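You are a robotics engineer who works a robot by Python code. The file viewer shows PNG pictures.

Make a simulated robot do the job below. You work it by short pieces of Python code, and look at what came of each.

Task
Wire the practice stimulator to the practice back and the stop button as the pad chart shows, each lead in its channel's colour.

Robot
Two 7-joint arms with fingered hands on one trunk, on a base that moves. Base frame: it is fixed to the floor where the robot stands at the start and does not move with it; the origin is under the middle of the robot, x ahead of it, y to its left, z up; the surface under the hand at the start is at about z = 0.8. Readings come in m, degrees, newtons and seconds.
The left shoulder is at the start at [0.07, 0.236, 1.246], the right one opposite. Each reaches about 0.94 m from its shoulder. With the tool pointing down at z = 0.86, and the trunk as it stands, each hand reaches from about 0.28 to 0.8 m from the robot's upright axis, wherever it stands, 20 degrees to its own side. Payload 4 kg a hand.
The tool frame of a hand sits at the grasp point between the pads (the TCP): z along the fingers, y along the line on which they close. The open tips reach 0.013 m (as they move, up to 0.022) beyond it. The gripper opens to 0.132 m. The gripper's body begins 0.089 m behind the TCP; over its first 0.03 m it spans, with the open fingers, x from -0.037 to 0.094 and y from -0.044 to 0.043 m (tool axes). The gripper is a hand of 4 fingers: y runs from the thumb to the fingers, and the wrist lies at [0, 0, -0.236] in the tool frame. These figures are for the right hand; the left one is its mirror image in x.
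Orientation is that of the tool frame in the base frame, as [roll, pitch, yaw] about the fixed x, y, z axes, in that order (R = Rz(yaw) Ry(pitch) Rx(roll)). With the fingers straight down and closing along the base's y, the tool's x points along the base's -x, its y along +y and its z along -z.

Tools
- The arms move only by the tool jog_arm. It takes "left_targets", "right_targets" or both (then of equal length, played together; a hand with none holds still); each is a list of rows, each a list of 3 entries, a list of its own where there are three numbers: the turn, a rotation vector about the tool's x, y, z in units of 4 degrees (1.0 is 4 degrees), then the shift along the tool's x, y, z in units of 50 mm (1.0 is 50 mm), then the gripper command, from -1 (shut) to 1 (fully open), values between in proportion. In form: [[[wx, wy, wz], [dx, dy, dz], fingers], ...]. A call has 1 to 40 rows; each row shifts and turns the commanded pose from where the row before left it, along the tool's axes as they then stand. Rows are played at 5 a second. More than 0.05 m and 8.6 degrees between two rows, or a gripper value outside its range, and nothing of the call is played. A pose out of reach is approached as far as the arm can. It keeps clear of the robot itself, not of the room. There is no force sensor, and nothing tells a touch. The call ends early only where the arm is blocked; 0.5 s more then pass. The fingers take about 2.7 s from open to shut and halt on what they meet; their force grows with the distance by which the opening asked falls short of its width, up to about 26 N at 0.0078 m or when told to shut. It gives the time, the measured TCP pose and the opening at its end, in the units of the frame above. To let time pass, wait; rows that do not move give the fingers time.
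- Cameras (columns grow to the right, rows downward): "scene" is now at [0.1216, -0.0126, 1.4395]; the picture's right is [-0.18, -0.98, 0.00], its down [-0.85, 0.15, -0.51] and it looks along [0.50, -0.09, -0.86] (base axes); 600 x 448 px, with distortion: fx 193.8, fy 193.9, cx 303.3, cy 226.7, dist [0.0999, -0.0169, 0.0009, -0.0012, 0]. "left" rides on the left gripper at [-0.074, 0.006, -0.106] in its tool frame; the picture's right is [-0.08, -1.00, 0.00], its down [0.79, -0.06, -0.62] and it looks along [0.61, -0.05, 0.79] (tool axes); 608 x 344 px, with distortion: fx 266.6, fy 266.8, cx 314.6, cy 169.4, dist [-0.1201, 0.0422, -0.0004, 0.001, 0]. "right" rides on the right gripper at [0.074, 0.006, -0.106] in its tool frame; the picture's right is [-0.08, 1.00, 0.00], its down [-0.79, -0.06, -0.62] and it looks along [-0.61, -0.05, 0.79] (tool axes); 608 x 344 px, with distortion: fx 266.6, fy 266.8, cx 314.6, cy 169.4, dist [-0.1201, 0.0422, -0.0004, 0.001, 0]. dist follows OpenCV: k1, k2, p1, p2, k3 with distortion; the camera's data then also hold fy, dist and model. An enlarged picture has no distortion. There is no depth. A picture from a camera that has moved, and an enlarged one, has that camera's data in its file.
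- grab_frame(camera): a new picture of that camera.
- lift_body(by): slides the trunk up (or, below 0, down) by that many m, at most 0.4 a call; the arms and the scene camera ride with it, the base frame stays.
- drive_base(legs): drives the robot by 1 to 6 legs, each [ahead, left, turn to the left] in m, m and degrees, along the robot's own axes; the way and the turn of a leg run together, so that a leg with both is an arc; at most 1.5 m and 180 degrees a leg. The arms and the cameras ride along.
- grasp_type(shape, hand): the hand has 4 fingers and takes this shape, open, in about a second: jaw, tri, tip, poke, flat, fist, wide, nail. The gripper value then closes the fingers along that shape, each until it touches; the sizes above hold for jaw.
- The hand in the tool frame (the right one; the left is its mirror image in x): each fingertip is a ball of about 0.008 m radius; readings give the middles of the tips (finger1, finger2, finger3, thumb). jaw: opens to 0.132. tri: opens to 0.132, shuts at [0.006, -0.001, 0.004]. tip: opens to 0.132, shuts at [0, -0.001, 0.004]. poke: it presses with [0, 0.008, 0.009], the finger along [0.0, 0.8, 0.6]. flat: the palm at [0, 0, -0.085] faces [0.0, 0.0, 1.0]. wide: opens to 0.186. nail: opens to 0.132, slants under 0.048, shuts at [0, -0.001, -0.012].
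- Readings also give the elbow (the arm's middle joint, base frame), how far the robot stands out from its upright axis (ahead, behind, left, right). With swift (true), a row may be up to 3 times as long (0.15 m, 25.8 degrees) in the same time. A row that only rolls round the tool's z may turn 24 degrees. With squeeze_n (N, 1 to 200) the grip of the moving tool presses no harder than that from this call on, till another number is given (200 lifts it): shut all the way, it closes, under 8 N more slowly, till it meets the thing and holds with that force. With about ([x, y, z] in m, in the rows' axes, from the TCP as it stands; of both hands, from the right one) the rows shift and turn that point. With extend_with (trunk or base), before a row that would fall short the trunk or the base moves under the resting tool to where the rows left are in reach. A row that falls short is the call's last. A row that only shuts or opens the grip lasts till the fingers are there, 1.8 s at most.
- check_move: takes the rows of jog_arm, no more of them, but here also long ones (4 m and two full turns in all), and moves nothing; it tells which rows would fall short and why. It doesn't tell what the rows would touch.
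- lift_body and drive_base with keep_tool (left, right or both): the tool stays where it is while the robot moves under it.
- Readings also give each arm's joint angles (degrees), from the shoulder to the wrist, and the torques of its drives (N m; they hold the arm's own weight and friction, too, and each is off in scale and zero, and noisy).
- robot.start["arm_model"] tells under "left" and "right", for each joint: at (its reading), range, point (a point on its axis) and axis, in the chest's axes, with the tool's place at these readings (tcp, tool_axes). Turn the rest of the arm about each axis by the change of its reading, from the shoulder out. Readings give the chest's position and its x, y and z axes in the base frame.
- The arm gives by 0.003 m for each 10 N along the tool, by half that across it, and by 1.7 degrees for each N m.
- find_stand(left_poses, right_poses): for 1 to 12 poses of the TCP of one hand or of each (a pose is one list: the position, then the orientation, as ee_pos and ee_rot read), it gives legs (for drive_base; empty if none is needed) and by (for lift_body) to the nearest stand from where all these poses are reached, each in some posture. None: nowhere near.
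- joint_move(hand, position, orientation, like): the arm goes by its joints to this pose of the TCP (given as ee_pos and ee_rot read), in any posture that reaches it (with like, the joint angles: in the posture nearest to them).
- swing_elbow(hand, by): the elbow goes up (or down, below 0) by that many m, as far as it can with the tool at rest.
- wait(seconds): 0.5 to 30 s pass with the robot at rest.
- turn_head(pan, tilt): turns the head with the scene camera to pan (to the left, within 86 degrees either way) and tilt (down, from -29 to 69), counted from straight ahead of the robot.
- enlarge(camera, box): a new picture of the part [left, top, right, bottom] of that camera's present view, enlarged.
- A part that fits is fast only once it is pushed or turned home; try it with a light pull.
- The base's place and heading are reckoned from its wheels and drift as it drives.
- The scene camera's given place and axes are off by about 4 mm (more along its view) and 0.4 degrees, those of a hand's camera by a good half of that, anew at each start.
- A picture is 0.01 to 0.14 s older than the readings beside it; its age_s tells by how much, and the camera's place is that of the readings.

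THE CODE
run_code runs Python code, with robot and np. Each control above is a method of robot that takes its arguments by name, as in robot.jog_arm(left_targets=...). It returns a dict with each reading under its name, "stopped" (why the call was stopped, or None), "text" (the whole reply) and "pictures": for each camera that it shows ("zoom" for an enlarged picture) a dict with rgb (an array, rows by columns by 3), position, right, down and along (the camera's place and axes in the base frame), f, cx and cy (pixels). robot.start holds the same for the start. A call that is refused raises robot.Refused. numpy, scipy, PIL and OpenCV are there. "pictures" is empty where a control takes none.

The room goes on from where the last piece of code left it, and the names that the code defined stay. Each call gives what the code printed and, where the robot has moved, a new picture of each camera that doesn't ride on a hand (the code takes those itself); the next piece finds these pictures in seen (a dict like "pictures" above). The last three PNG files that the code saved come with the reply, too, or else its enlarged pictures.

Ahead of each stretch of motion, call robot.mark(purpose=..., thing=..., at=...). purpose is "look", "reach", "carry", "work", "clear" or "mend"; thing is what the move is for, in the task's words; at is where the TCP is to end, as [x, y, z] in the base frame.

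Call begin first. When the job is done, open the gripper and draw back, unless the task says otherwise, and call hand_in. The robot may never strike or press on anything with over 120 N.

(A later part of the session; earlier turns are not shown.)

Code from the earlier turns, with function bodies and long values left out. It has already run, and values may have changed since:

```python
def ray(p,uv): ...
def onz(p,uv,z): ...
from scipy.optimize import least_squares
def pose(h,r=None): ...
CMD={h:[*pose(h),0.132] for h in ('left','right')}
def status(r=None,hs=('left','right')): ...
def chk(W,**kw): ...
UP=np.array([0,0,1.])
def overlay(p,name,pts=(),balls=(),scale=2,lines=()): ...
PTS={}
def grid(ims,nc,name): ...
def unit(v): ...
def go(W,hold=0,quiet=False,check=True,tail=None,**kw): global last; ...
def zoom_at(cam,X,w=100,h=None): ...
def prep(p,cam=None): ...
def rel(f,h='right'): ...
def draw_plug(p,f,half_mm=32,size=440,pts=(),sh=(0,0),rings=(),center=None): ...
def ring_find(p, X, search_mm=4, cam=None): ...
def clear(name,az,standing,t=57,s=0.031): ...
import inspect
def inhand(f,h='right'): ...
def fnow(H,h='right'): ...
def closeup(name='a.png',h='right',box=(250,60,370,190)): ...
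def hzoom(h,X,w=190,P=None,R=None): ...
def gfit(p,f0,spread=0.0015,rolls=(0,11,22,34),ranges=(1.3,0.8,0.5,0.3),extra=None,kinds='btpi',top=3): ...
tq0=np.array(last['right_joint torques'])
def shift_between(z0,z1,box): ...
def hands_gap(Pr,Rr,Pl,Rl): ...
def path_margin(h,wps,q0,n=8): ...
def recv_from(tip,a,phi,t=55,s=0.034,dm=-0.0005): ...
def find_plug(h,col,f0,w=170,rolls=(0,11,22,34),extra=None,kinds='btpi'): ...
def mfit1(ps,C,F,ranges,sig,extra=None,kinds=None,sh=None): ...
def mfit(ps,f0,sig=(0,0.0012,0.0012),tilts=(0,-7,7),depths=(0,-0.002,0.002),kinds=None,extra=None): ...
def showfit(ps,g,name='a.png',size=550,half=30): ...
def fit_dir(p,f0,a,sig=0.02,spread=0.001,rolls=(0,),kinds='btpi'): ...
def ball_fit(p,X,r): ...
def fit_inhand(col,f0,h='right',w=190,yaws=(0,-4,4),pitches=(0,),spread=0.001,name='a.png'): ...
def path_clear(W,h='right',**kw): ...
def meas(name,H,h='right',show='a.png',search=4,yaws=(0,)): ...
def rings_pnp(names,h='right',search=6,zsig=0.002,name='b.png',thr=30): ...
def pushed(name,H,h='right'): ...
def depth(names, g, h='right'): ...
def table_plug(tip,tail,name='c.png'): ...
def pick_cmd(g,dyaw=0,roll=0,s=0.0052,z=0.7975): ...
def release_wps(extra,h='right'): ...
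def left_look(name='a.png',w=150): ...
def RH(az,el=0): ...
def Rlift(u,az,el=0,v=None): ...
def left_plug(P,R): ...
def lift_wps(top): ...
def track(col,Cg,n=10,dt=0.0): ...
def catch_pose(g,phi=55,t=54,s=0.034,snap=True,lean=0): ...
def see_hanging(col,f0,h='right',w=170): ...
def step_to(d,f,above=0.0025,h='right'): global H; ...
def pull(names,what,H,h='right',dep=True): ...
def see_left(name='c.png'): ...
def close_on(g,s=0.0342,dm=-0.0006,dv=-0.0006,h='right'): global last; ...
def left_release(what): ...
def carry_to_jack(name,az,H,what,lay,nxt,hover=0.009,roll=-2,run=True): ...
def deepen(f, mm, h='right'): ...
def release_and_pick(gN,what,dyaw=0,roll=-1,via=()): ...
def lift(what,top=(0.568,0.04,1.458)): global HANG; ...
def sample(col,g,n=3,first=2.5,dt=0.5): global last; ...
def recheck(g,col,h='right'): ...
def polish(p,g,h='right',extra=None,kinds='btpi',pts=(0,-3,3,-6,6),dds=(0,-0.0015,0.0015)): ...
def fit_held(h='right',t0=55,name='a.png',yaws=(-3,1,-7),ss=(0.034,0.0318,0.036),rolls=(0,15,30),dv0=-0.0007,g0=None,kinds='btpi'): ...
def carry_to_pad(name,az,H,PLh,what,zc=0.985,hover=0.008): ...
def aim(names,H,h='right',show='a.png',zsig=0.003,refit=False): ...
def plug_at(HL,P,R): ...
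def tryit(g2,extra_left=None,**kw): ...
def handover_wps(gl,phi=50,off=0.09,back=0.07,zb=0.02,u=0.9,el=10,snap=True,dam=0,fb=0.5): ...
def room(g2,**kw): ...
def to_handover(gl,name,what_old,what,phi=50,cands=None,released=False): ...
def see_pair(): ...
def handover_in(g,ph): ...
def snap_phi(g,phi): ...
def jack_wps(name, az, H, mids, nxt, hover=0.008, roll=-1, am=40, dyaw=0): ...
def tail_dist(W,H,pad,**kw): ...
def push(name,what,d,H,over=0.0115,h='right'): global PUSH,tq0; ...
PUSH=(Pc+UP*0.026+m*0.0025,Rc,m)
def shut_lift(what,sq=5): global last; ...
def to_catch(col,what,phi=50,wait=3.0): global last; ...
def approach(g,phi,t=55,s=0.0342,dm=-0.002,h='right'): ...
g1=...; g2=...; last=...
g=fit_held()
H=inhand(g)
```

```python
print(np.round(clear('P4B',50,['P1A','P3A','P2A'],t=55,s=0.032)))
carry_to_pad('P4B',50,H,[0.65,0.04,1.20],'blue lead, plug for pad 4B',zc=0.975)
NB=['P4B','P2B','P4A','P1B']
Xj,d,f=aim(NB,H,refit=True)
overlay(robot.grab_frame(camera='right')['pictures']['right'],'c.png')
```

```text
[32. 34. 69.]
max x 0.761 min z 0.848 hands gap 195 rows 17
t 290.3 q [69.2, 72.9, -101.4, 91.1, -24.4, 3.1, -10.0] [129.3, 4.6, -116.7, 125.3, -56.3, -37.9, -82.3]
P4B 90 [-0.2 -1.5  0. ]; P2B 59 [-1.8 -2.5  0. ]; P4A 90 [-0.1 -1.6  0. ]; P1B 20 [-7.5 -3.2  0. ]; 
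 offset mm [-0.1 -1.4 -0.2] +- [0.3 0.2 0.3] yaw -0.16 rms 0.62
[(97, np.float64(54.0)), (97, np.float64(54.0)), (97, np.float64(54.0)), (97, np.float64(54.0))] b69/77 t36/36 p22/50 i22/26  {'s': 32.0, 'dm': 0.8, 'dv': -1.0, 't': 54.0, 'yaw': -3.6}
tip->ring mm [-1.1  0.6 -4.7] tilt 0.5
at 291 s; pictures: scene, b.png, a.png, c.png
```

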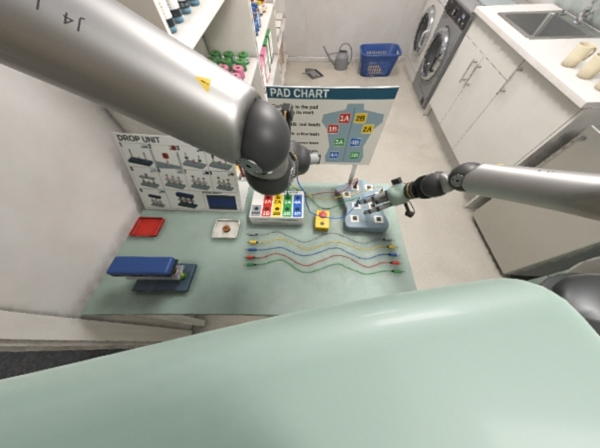

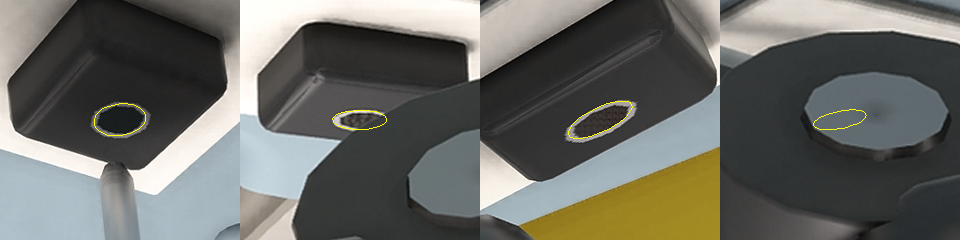

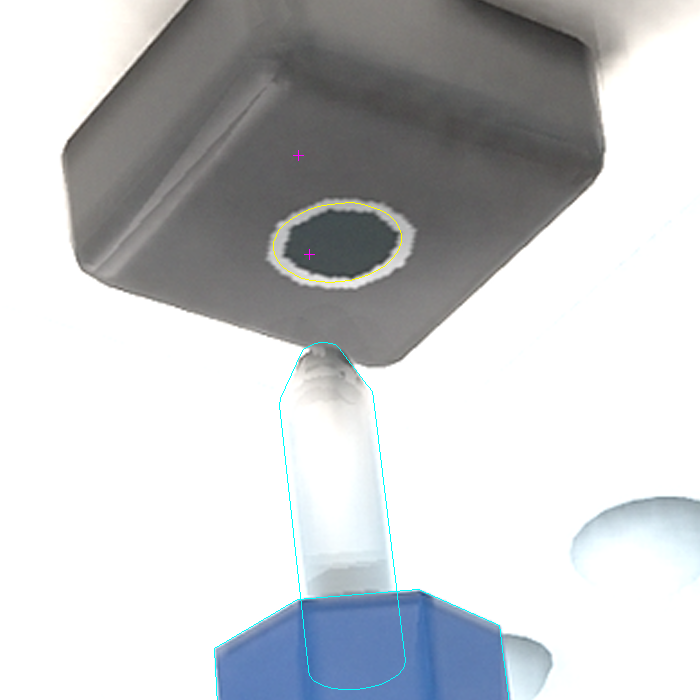

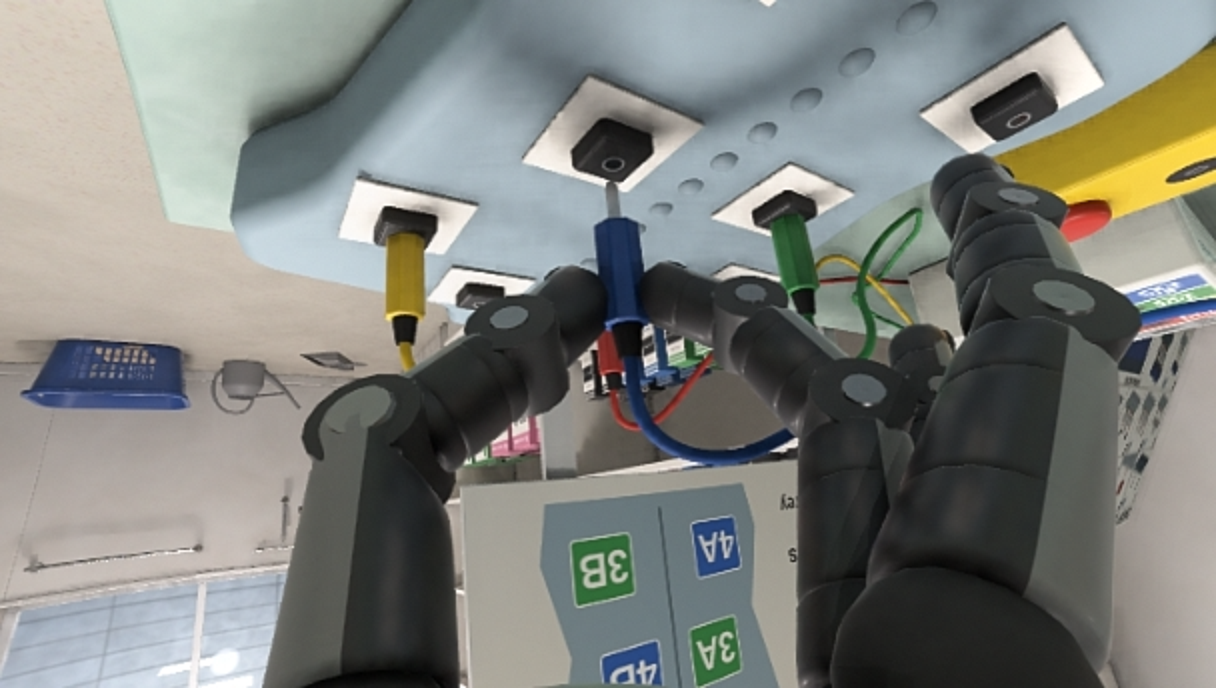

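```python
f=deepen(f,0.3); step_to(Xj-f['tip'],f,above=0.002); NB=['P4B','P4A']
Xj,d,f=aim(NB,H)
```

```text
P4B 86 [ 1.8 -0.2  0. ]; P4A 90 [1.1 0.9 0. ]; 
 offset mm [ 0.8 -1.1  0.9] +- [0.4 0.3 0.3] yaw -0.05 rms 0.15
tip->ring mm [-0.3  0.1 -2. ] tilt 0.5
at 292 s; pictures: scene, b.png, a.png
```

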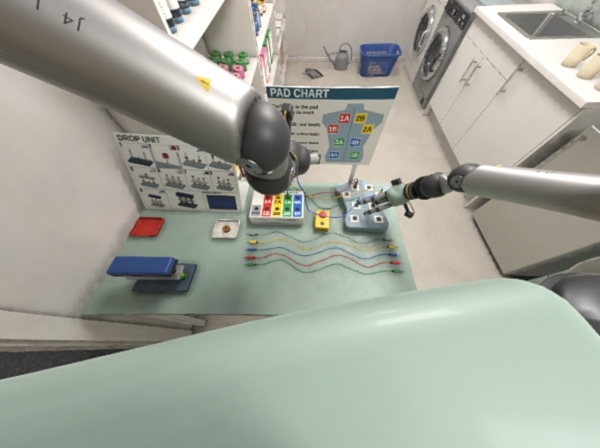

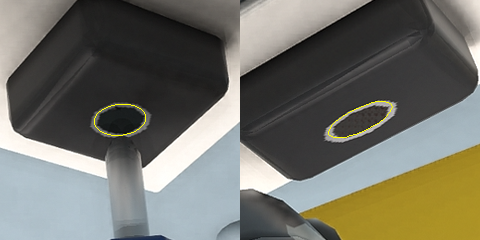

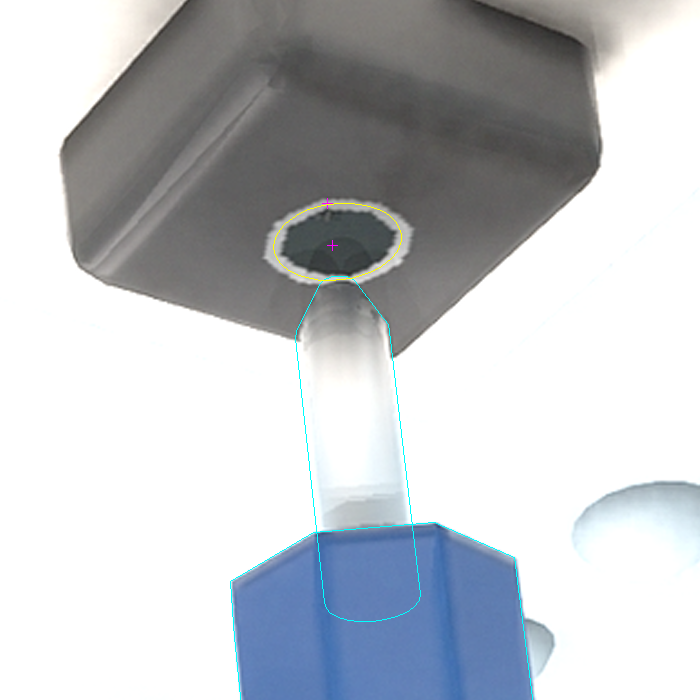

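```python
def depth(names,g,h='right',thr=55):
    obs=[]; ims=[]
    for n in names[1:]:
        p=hzoom(h,PTS[n],102); uv,sc=ring_find(p,PTS[n],7); Xr=onz(p,uv,PTS[n][2]); ims.append(draw_plug(p,None,half_mm=12,size=240,rings=[Xr],center=Xr))
        if sc>thr: obs.append((PTS[n]-PTS[names[0]],)+ray(p,uv))
    grid(ims,len(ims),'b.png')
    if not obs: print('no free ring in view'); return np.array([0,0,np.nan])
    b=g['tip']-g['a']*0.014; vd=unit(b-obs[0][1])
    res=lambda x:np.r_[np.concatenate([np.cross(dd,b+g['a']*x[0]+vd*x[1]+D-o)/0.0004 for D,o,dd in obs]),x[1]/0.001]
    s=least_squares(res,[0,0],x_scale=0.001); print('gap under the body mm',round(s.x[0]*1000,1),'rings',len(obs),'rms',np.sqrt(np.mean(s.fun**2)).round(2)); return np.array([0,0,s.x[0]])
g=push('P4B','blue plug into pad 4B',d,H)
e=depth(NB,g); z=closeup('c.png')
```

```text
t 293.6 err [ 3.4 -0.   6.4] force [ -1.8  -0.3 -14.2] w 0.0098
72 b65/87 t34/38 p0/0 i19/36  [-0.012 -0.016 -1.   ] {'s': 30.8, 'dm': 0.2, 'dv': -1.4, 't': 52.6, 'yaw': -3.6}
no free ring in view
at 294 s; pictures: scene, a.png, b.png, c.png
```

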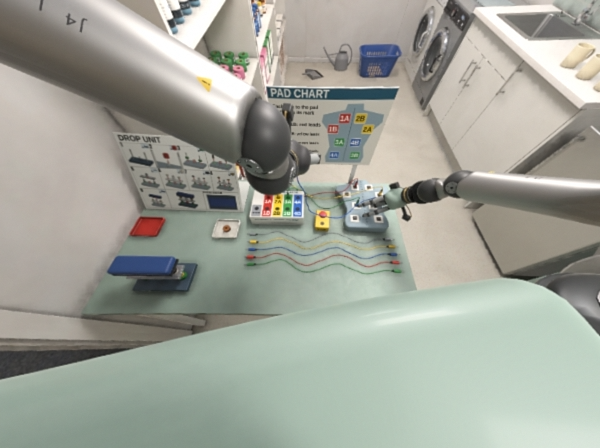

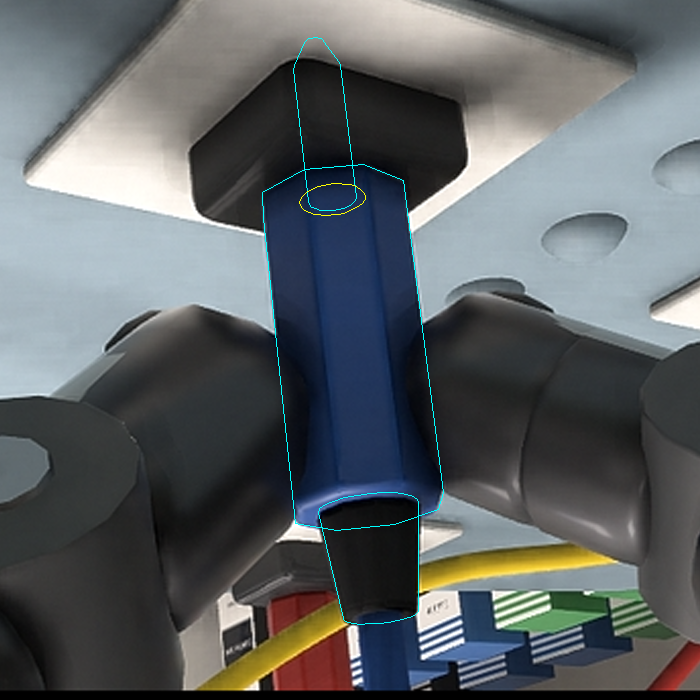

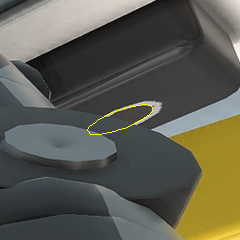

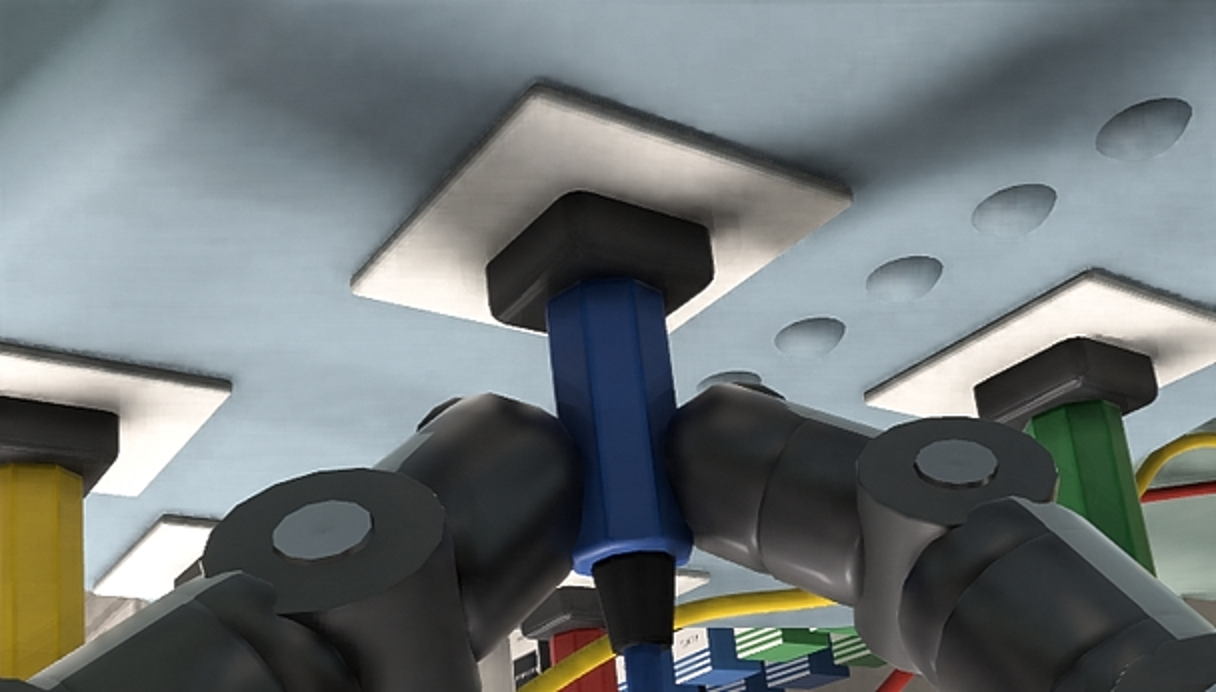

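```python
g=pull(NB,'blue plug in pad 4B',H,dep=False); z=closeup('b.png')
gl=see_left(); HLk=inhand(gl,'left'); print(snap_phi(gl,50))
```

```text
t 294.5 err [ 0.1 -1.  -5.6] force [-2.7 -1.2  4.9] w 0.0093
71 b70/82 t27/37 p0/0 i16/36  [ 0.015  0.006 -1.   ] {'s': 32.1, 'dm': 0.3, 'dv': -1.2, 't': 55.5, 'yaw': -3.9}
left plug 61 b59/62 t13/13 p0/0 i28/28  tip (tool) [-3.3 -2.1 -2.8] a (tool) [-1.    -0.002 -0.012]
42.89831593129384
at 294 s; pictures: scene, a.png, b.png, c.png
```

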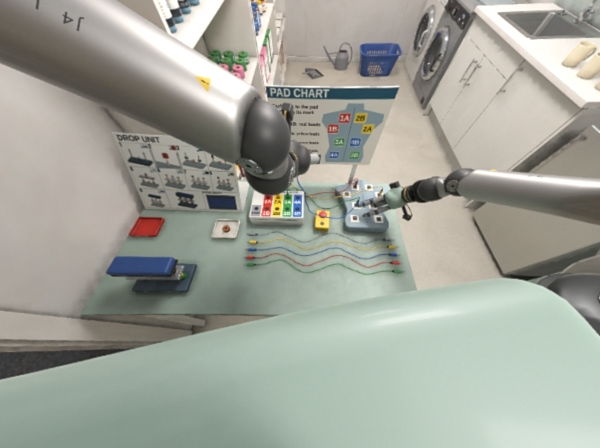

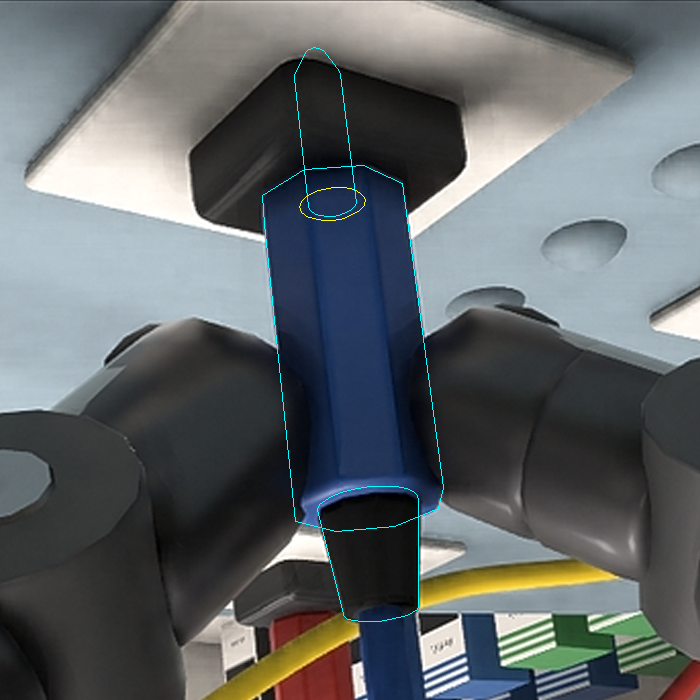

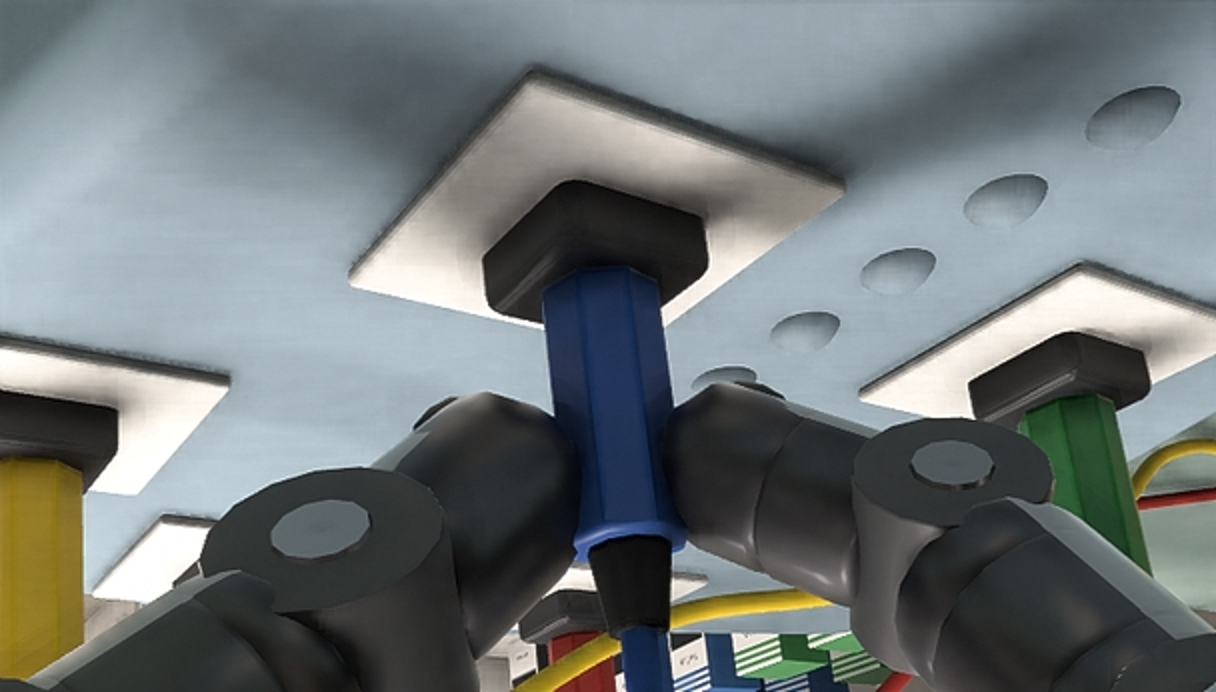

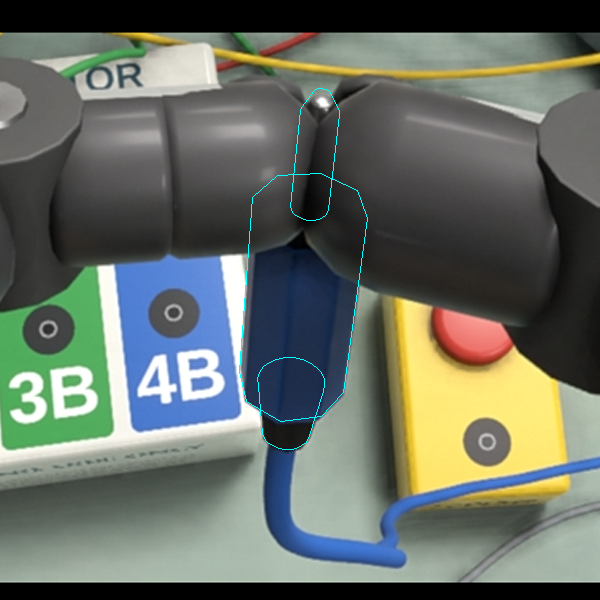

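```python
exec(inspect.getsource(handover_wps).replace('0.026','0.024'))
exec(inspect.getsource(to_catch).replace('0.026)','0.024)'))
def handover_in(g,ph):
    Pr,Rr,m_=recv_from(g['tip'],g['a'],ph,55.5,0.0345,-0.001)
    Pr=Pr-Rr[:,1]*0.0006; P,R=pose('right'); Pc,Rc,w=CMD['right']; Pr=Pr+(Pc-P); Rr=(Rc@R.T)@Rr
    go({'right':[(Pr-m_*0.012,Rr,w),(Pr,Rr,w)]},vmax=0.011,quiet=True)
    p=hzoom('right',g['C'],190); pl=hzoom('left',g['C'],190); g0=fnow(HLk,'left')
    g1=fit_dir(p,dict(g,C=g0['C']),g['a'],0.02,spread=0.002,kinds='bti'); print('one cam',round(g1['score']),g1['n'],end=' '); rel(g1)
    g2=mfit([p,pl],g1,tilts=(0,),depths=(0,-0.002,0.002),kinds=['bti','bti']); print('two cams',round(g2['score']),g2['n'],g2['shmm'],end=' '); rel(g2); showfit([p,pl],g2); return g1,g2
g,ph=to_handover(gl,'P4B','blue plug in pad 4B','blue lead, plug for jack 4B',phi=45)
assert g['score']>130
g1,g2=handover_in(g,ph)
```

```text
{'zb': 0.0, 'dam': -25}
max x 0.709 min z 0.908 hands gap 16 rows 33
t 303.9 phi 43 [14.1, 34.8, -74.6, 118.7, 69.0, 13.1, 132.9] [0.3383, -0.3622, 1.0593]
161 ['150/177', '74/89'] [[0.0, 0.0], [1.0, -0.6]] vs left cam [-0.7  1.1  0.4] [ 0.503 -0.089  0.86 ] {'s': 36.3, 'dm': -27.2, 'dv': 3.9, 't': 55.5, 'yaw': -1.0}
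one cam 103 b95/100 t27/35 p0/0 i33/38  {'s': 34.2, 'dm': -2.3, 'dv': 0.5, 't': 55.1, 'yaw': -0.3}
two cams 153 ['156/173', '68/97'] [[-0.0, 0.0], [0.7, -0.1]] {'s': 34.1, 'dm': -2.1, 'dv': 0.5, 't': 55.3, 'yaw': -0.3}
at 305 s; pictures: scene, c.png, a.png
```

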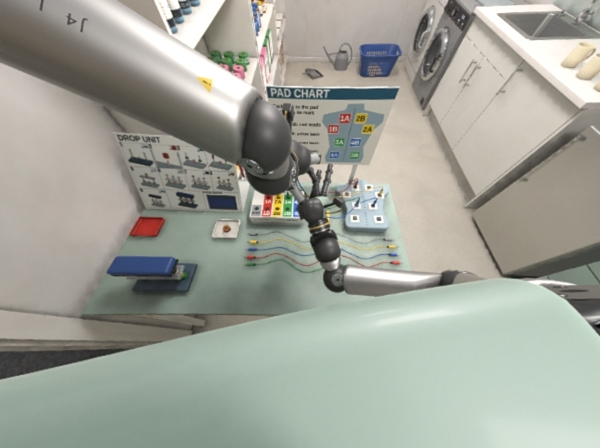

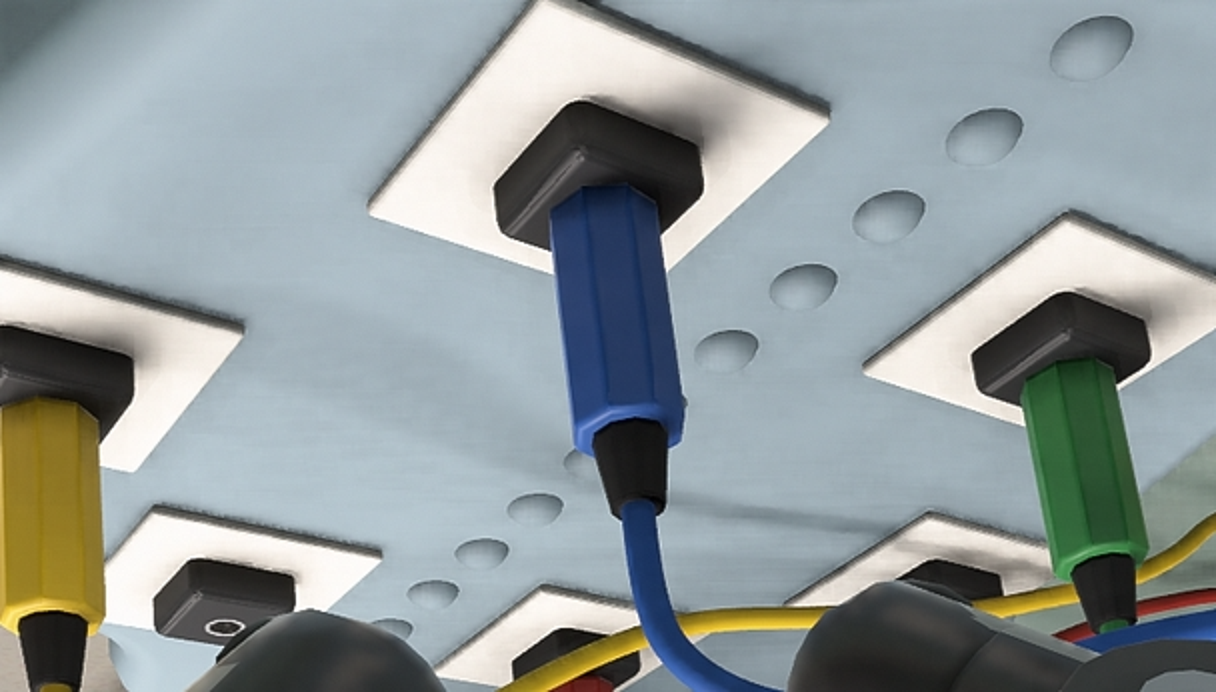

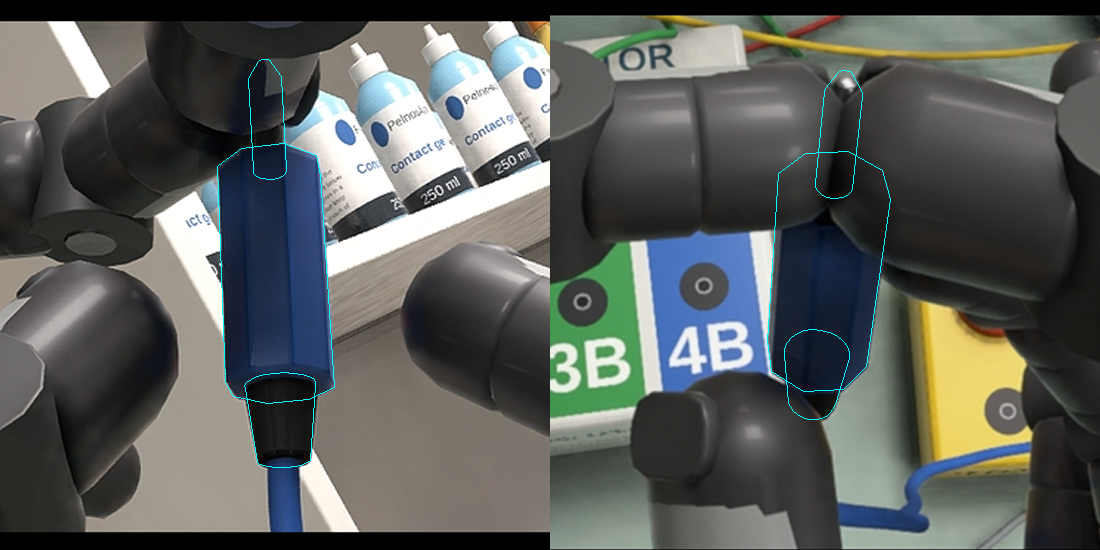

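```python
def take(g2,what):
    global g,H
    close_on(g2,s=0.0345,dm=-0.0015)
    assert 0.0065<last['right_grip_width']<0.011
    left_release(what); g=fit_held(); H=inhand(g)
def next_plug(x,y=0.264,name='b.png'):
    tip=np.array([x,y,0.8052]); a=np.array([0,1.,0]); p=prep(zoom_at('scene',tip-a*0.02,100)); F=np.stack([UP,np.cross(a,UP),a],1)
    gg=gfit(p,dict(C=tip-a*0.02675,a=a,F=F),spread=0.003,rolls=(0,),ranges=(3,2,1.2,0.8,0.6),extra=lambda C,F:np.r_[F[2,2]/0.01,(C[2]-0.8052)/0.0003])
    print('next',round(gg['score']),gg['n'],gg['tip'],gg['a'].round(3)); draw_plug(p,gg,size=500,half_mm=50).save(name); return gg['tip'],gg['tail']
take(g2,'blue lead, handed to the right hand')
tipN,tailN=next_plug(0.479)
W=jack_wps('J4B',50,H,[(CMD['right'][0]+[0.025,-0.025,-0.02],0.25),((0.73,0.0,1.15),1.0),((0.795,0.02,1.10),1.8),((0.80,0.0,1.0),2),((0.76,0.025,0.955),2)],(tipN,tailN),dyaw=6)
path_clear(W,vmax=0.045,wmax=8); tail_dist(W,H,'P4B'); chk(W,vmax=0.045,wmax=8); print(np.round(clear('J4B',50,['J1A','J2A','J3A'],t=55,s=0.033)))
```

```text
shift [-0.5  1.2 -0. ]
t 307.0 w 0.0087
[(92, np.float64(55.8)), (92, np.float64(55.8)), (92, np.float64(55.8)), (92, np.float64(55.8))] b66/79 t32/36 p28/45 i24/32  {'s': 33.3, 'dm': -0.6, 'dv': -0.5, 't': 55.8, 'yaw': -1.9}
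next 55 b62/62 t16/16 p0/0 i0/0  [0.479  0.2598 0.8052] [-0.074  0.997 -0.001]
max x 0.841 min z 0.889 hands gap 37 rows 35
tail to tail max 0.442
35 rows: every row is in reach
left fingertips at the last pose, as now bent (base frame): [[0.373, 0.261, 0.849], [0.465, 0.255, 0.846], [0.386, 0.217, 0.844], [0.492, 0.26, 0.846]]
right fingertips at the last pose, as now bent (base frame): [[0.656, 0.108, 0.892], [0.714, 0.067, 0.902], [0.685, 0.131, 0.918], [0.727, 0.049, 0.903]]
[62. 65. 76.]
at 309 s; pictures: scene, a.png, b.png
```

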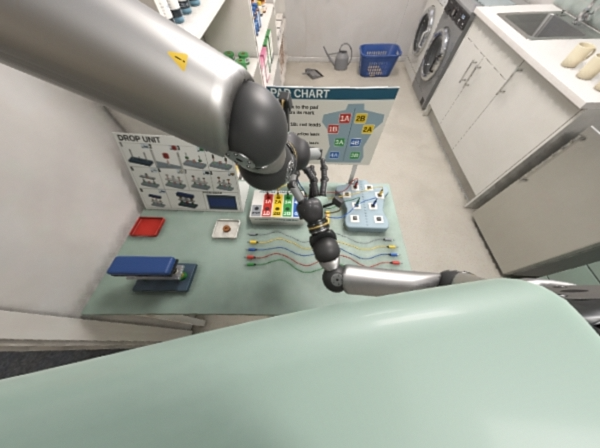

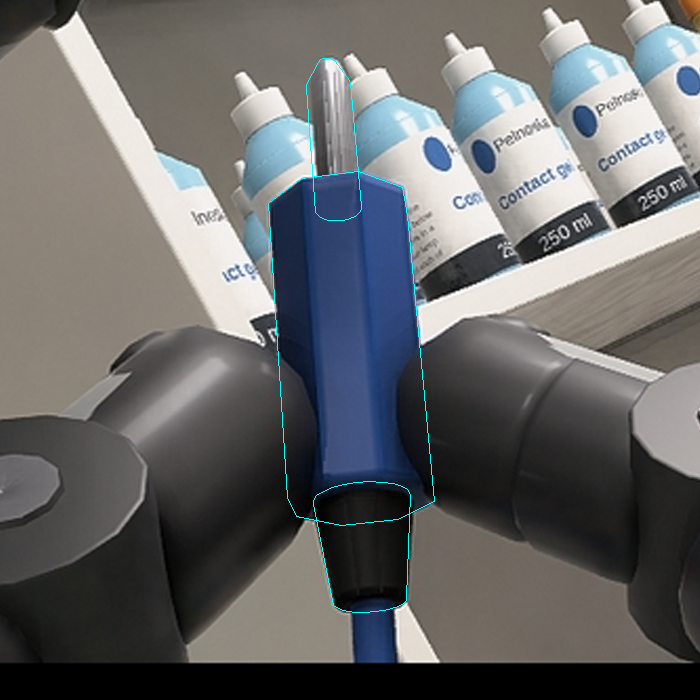

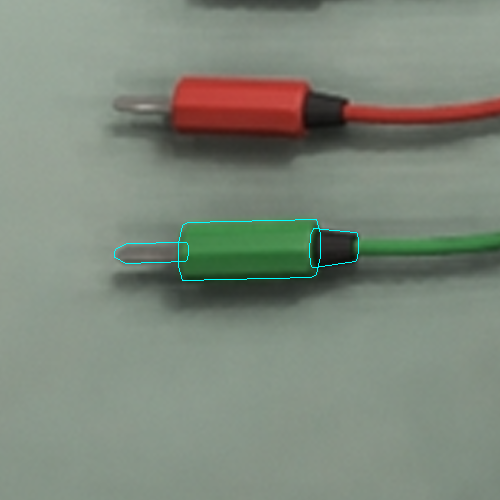

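```python
robot.mark(purpose='carry',thing='blue lead, plug for jack 4B',at=W['right'][-1][0].tolist())
go(W,vmax=0.045,wmax=8,quiet=True); print(last['t'],last['right_joint angles'])
NB=['J4B','J3B','J2B','J4A']
Xj,d,f=aim(NB,H,refit=True)
overlay(robot.grab_frame(camera='right')['pictures']['right'],'c.png'); overlay(zoom_at('scene',np.array([0.78,-0.05,0.85]),170),'b.png')
```

```text
317.5 [89.0, 30.9, -124.6, 99.4, -25.1, -25.5, 31.7]
J4B 84 [-0.2  0.9  0. ]; J3B 90 [-0.9  0.6  0. ]; J2B 90 [-0.8  0.3  0. ]; J4A 90 [-0.9  0.7  0. ]; 
 offset mm [-0.3  0.9 -0.3] +- [0.2 0.1 0.1] yaw 0.14 rms 0.96
[(91, np.float64(55.8)), (91, np.float64(55.7)), (90, np.float64(55.8)), (90, np.float64(55.8))] b63/70 t30/35 p30/49 i20/27  {'s': 34.7, 'dm': -3.7, 'dv': -0.4, 't': 55.8, 'yaw': -2.5}
tip->ring mm [-3.7  0.1 -6.5] tilt 0.7
at 318 s; pictures: scene, a.png, c.png, b.png
```

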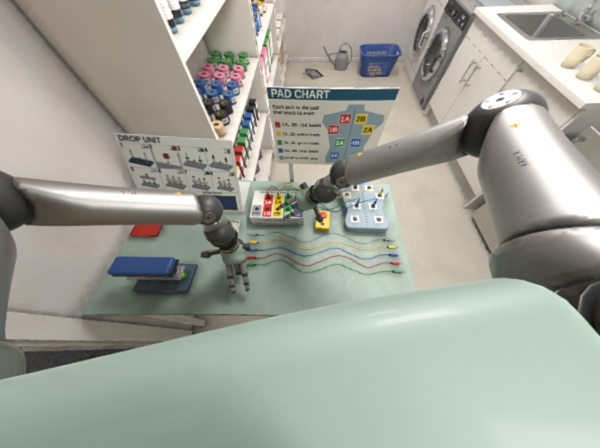

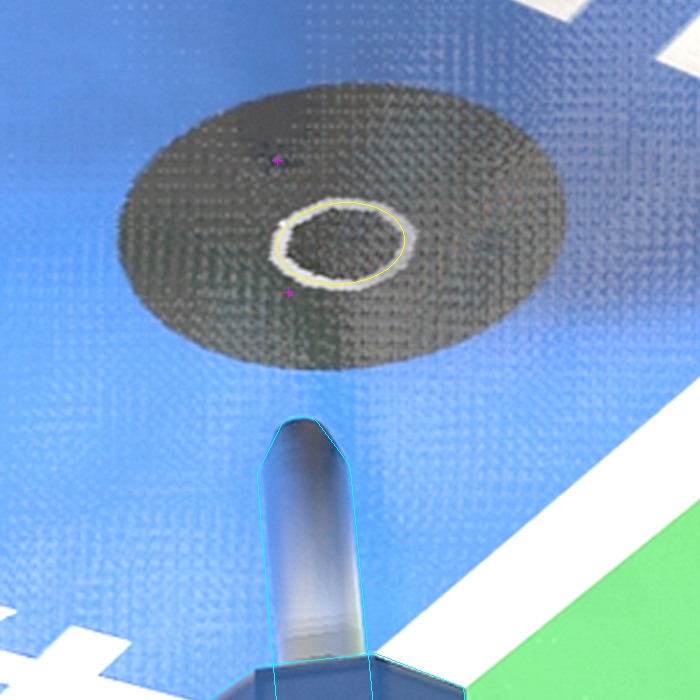

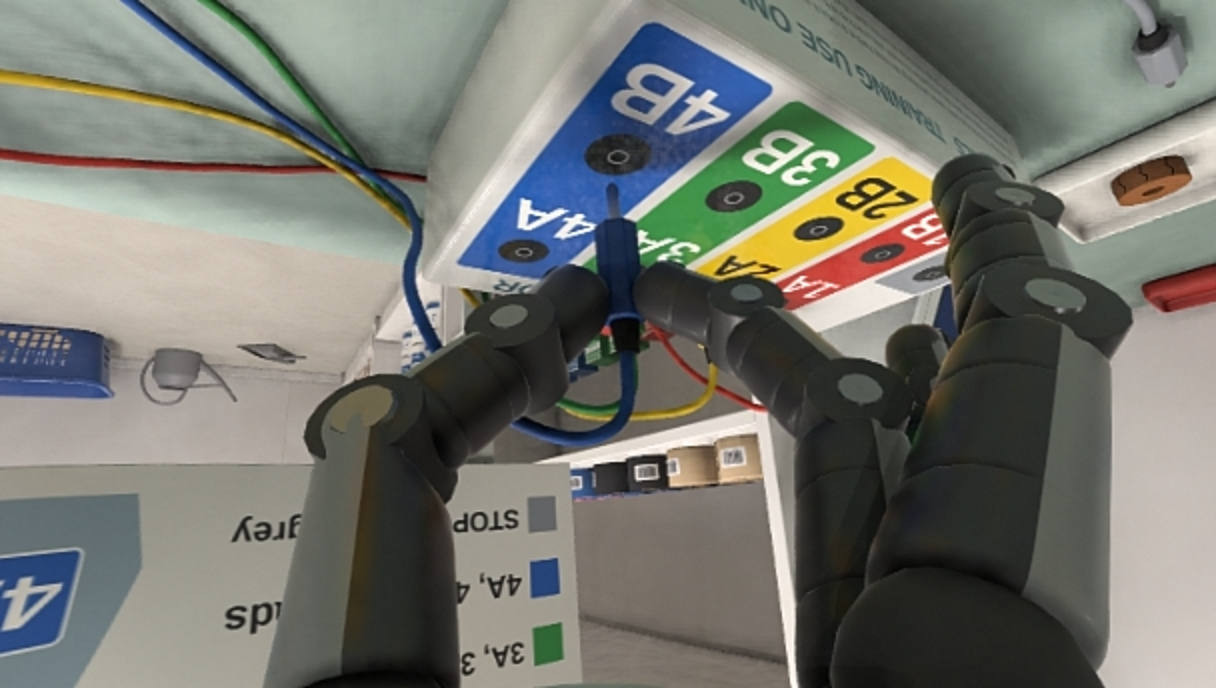

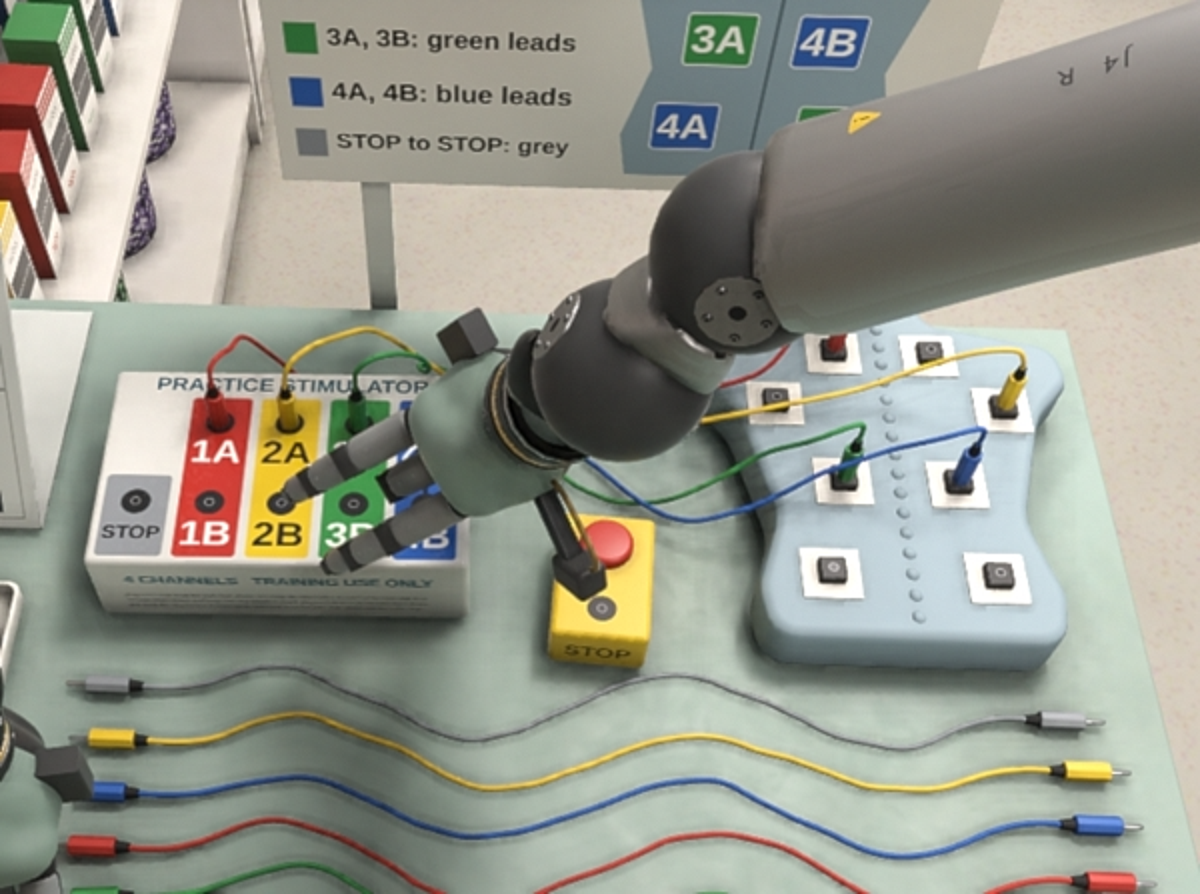

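```python
step_to(Xj-f['tip'],f,above=0.0025)
Xj,d,f=aim(NB,H,refit=True); H=inhand(f)
```

```text
J4B 79 [-0.4  1.2  0. ]; J3B 90 [-0.7  0.8  0. ]; J2B 90 [-0.6  0.5  0. ]; J4A 90 [-1.2  1.   0. ]; 
 offset mm [ 0.   1.6 -0.6] +- [0.2 0.1 0.1] yaw 0.01 rms 0.42
[(85, np.float64(55.3)), (85, np.float64(55.4)), (85, np.float64(55.3)), (85, np.float64(55.4))] b62/68 t27/30 p23/48 i21/33  {'s': 34.5, 'dm': -3.4, 'dv': -0.5, 't': 55.3, 'yaw': -2.5}
tip->ring mm [-1.1  0.  -2.5] tilt 0.5
at 318 s; pictures: scene, b.png, a.png
```

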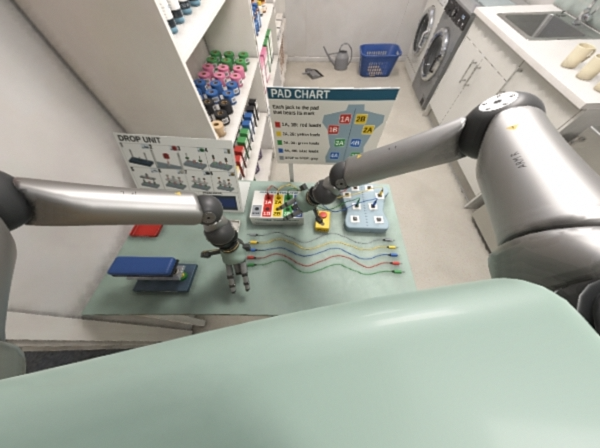

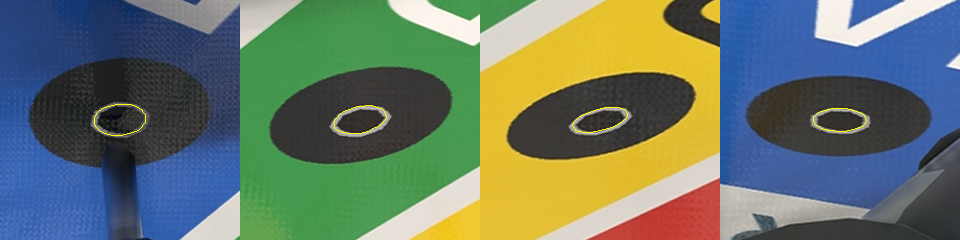

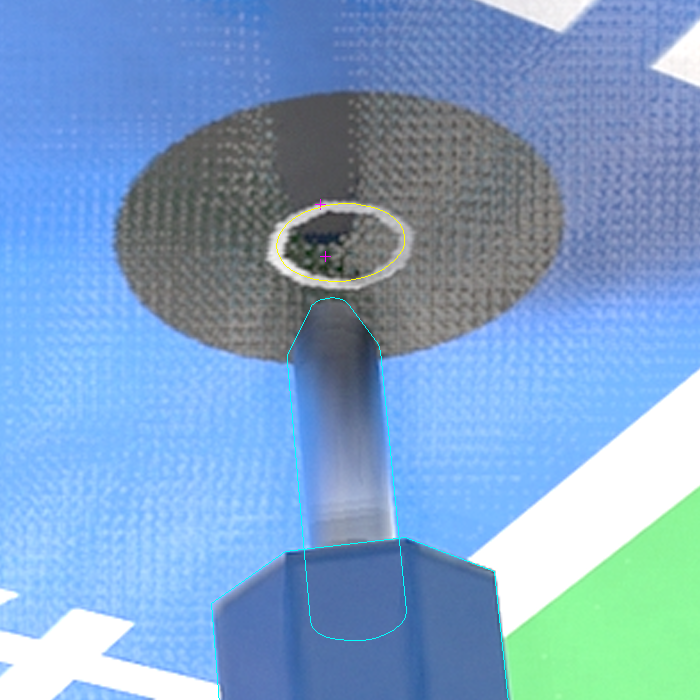

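```python
def push(name,what,d,H,over=0.0115,side=-0.002,h='right'):
    global tq0,PUSH
    Pc,Rc,_=CMD[h]; m=-unit(np.r_[Rc[:2,0],0]); tq0=np.array(last[h+'_joint torques']); P0=Pc+d
    w=[(P0+UP*min(0.0012,-d[2]),Rc,0),(P0-UP*0.005,Rc,0),(P0-UP*(0.014+over)+m*side,Rc,0)]
    if np.linalg.norm(d[:2])>0.0015: w=[(P0+UP*min(0.002,-d[2]),Rc,0)]+w
    robot.mark(purpose='work',thing=what,at=(P0-UP*0.014).tolist()); PUSH=(P0,Rc,m)
    go({h:w},vmax=0.004,ease=False,quiet=True,tol=0.03); return pushed(name,H,h)
f=deepen(f,1.2); H=inhand(f); d=Xj-f['tip']; print(d)
g=push('J4B','blue plug into jack 4B',d,H,side=0.0005)
e=depth(NB,g)
```

```text
[-0.0019 -0.0006 -0.0018]
t 320.6 err [-1.8 -2.8  5.8] force [  8.8   5.6 -11.6] w 0.0067
23 b26/34 t13/17 p0/0 i11/14  [-0.024 -0.026 -0.999] {'s': 32.0, 'dm': -2.5, 'dv': -0.6, 't': 53.2, 'yaw': -2.5}
gap under the body mm -7.7 rings 1 rms 3.89
at 321 s; pictures: scene, a.png, b.png
```

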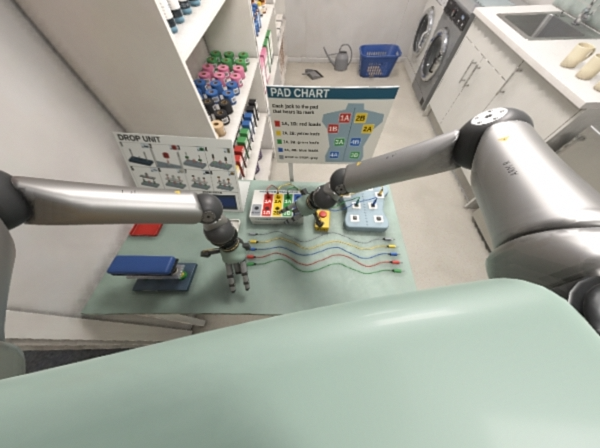

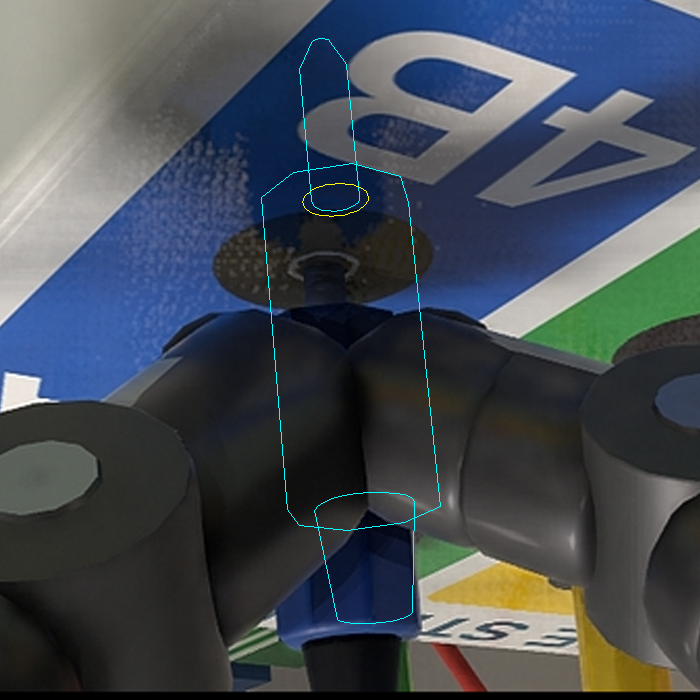

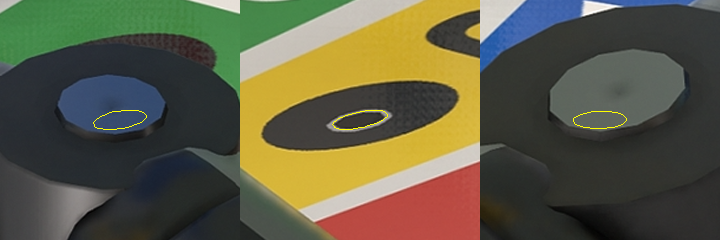

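```python
P0,Rc,m=PUSH; Pc=CMD['right'][0]
Pg=P0-UP*0.0075+m*0.0035
robot.mark(purpose='mend',thing='grip the blue plug in jack 4B anew',at=Pg.tolist())
go({'right':[(Pc+UP*0.008-m*0.005,Rc,0.024),(Pc+UP*0.013-m*0.005,Rc,0.024),(Pg-m*0.004,Rc,0.024),(Pg,Rc,0.024)]},vmax=0.006,ease=False,quiet=True,tol=0.03)
f0=dict(C=Xj+UP*(0.02675-0.006),a=-UP)
g,p=find_plug('right','grey' if False else 'blue',f0,w=190,extra=lambda C,F:np.cross(F[:,2],-UP)/0.06,kinds='bti') if False else (None,hzoom('right',f0['C'],200))
g=gfit(p,f0,spread=0.002,extra=lambda C,F:np.cross(F[:,2],-UP)/0.06,kinds='bti'); print(round(g['score']),g['n'],g['a'].round(3),end=' '); rel(g)
draw_plug(p,g,size=700,half_mm=28).save('a.png'); e=depth(NB,g)
```

```text
94 b87/100 t29/33 p0/0 i39/40  [ 0.002  0.002 -1.   ] {'s': 35.2, 'dm': 0.2, 'dv': 0.3, 't': 55.7, 'yaw': -2.3}
gap under the body mm 5.6 rings 2 rms 0.15
at 322 s; pictures: scene, a.png, b.png
```

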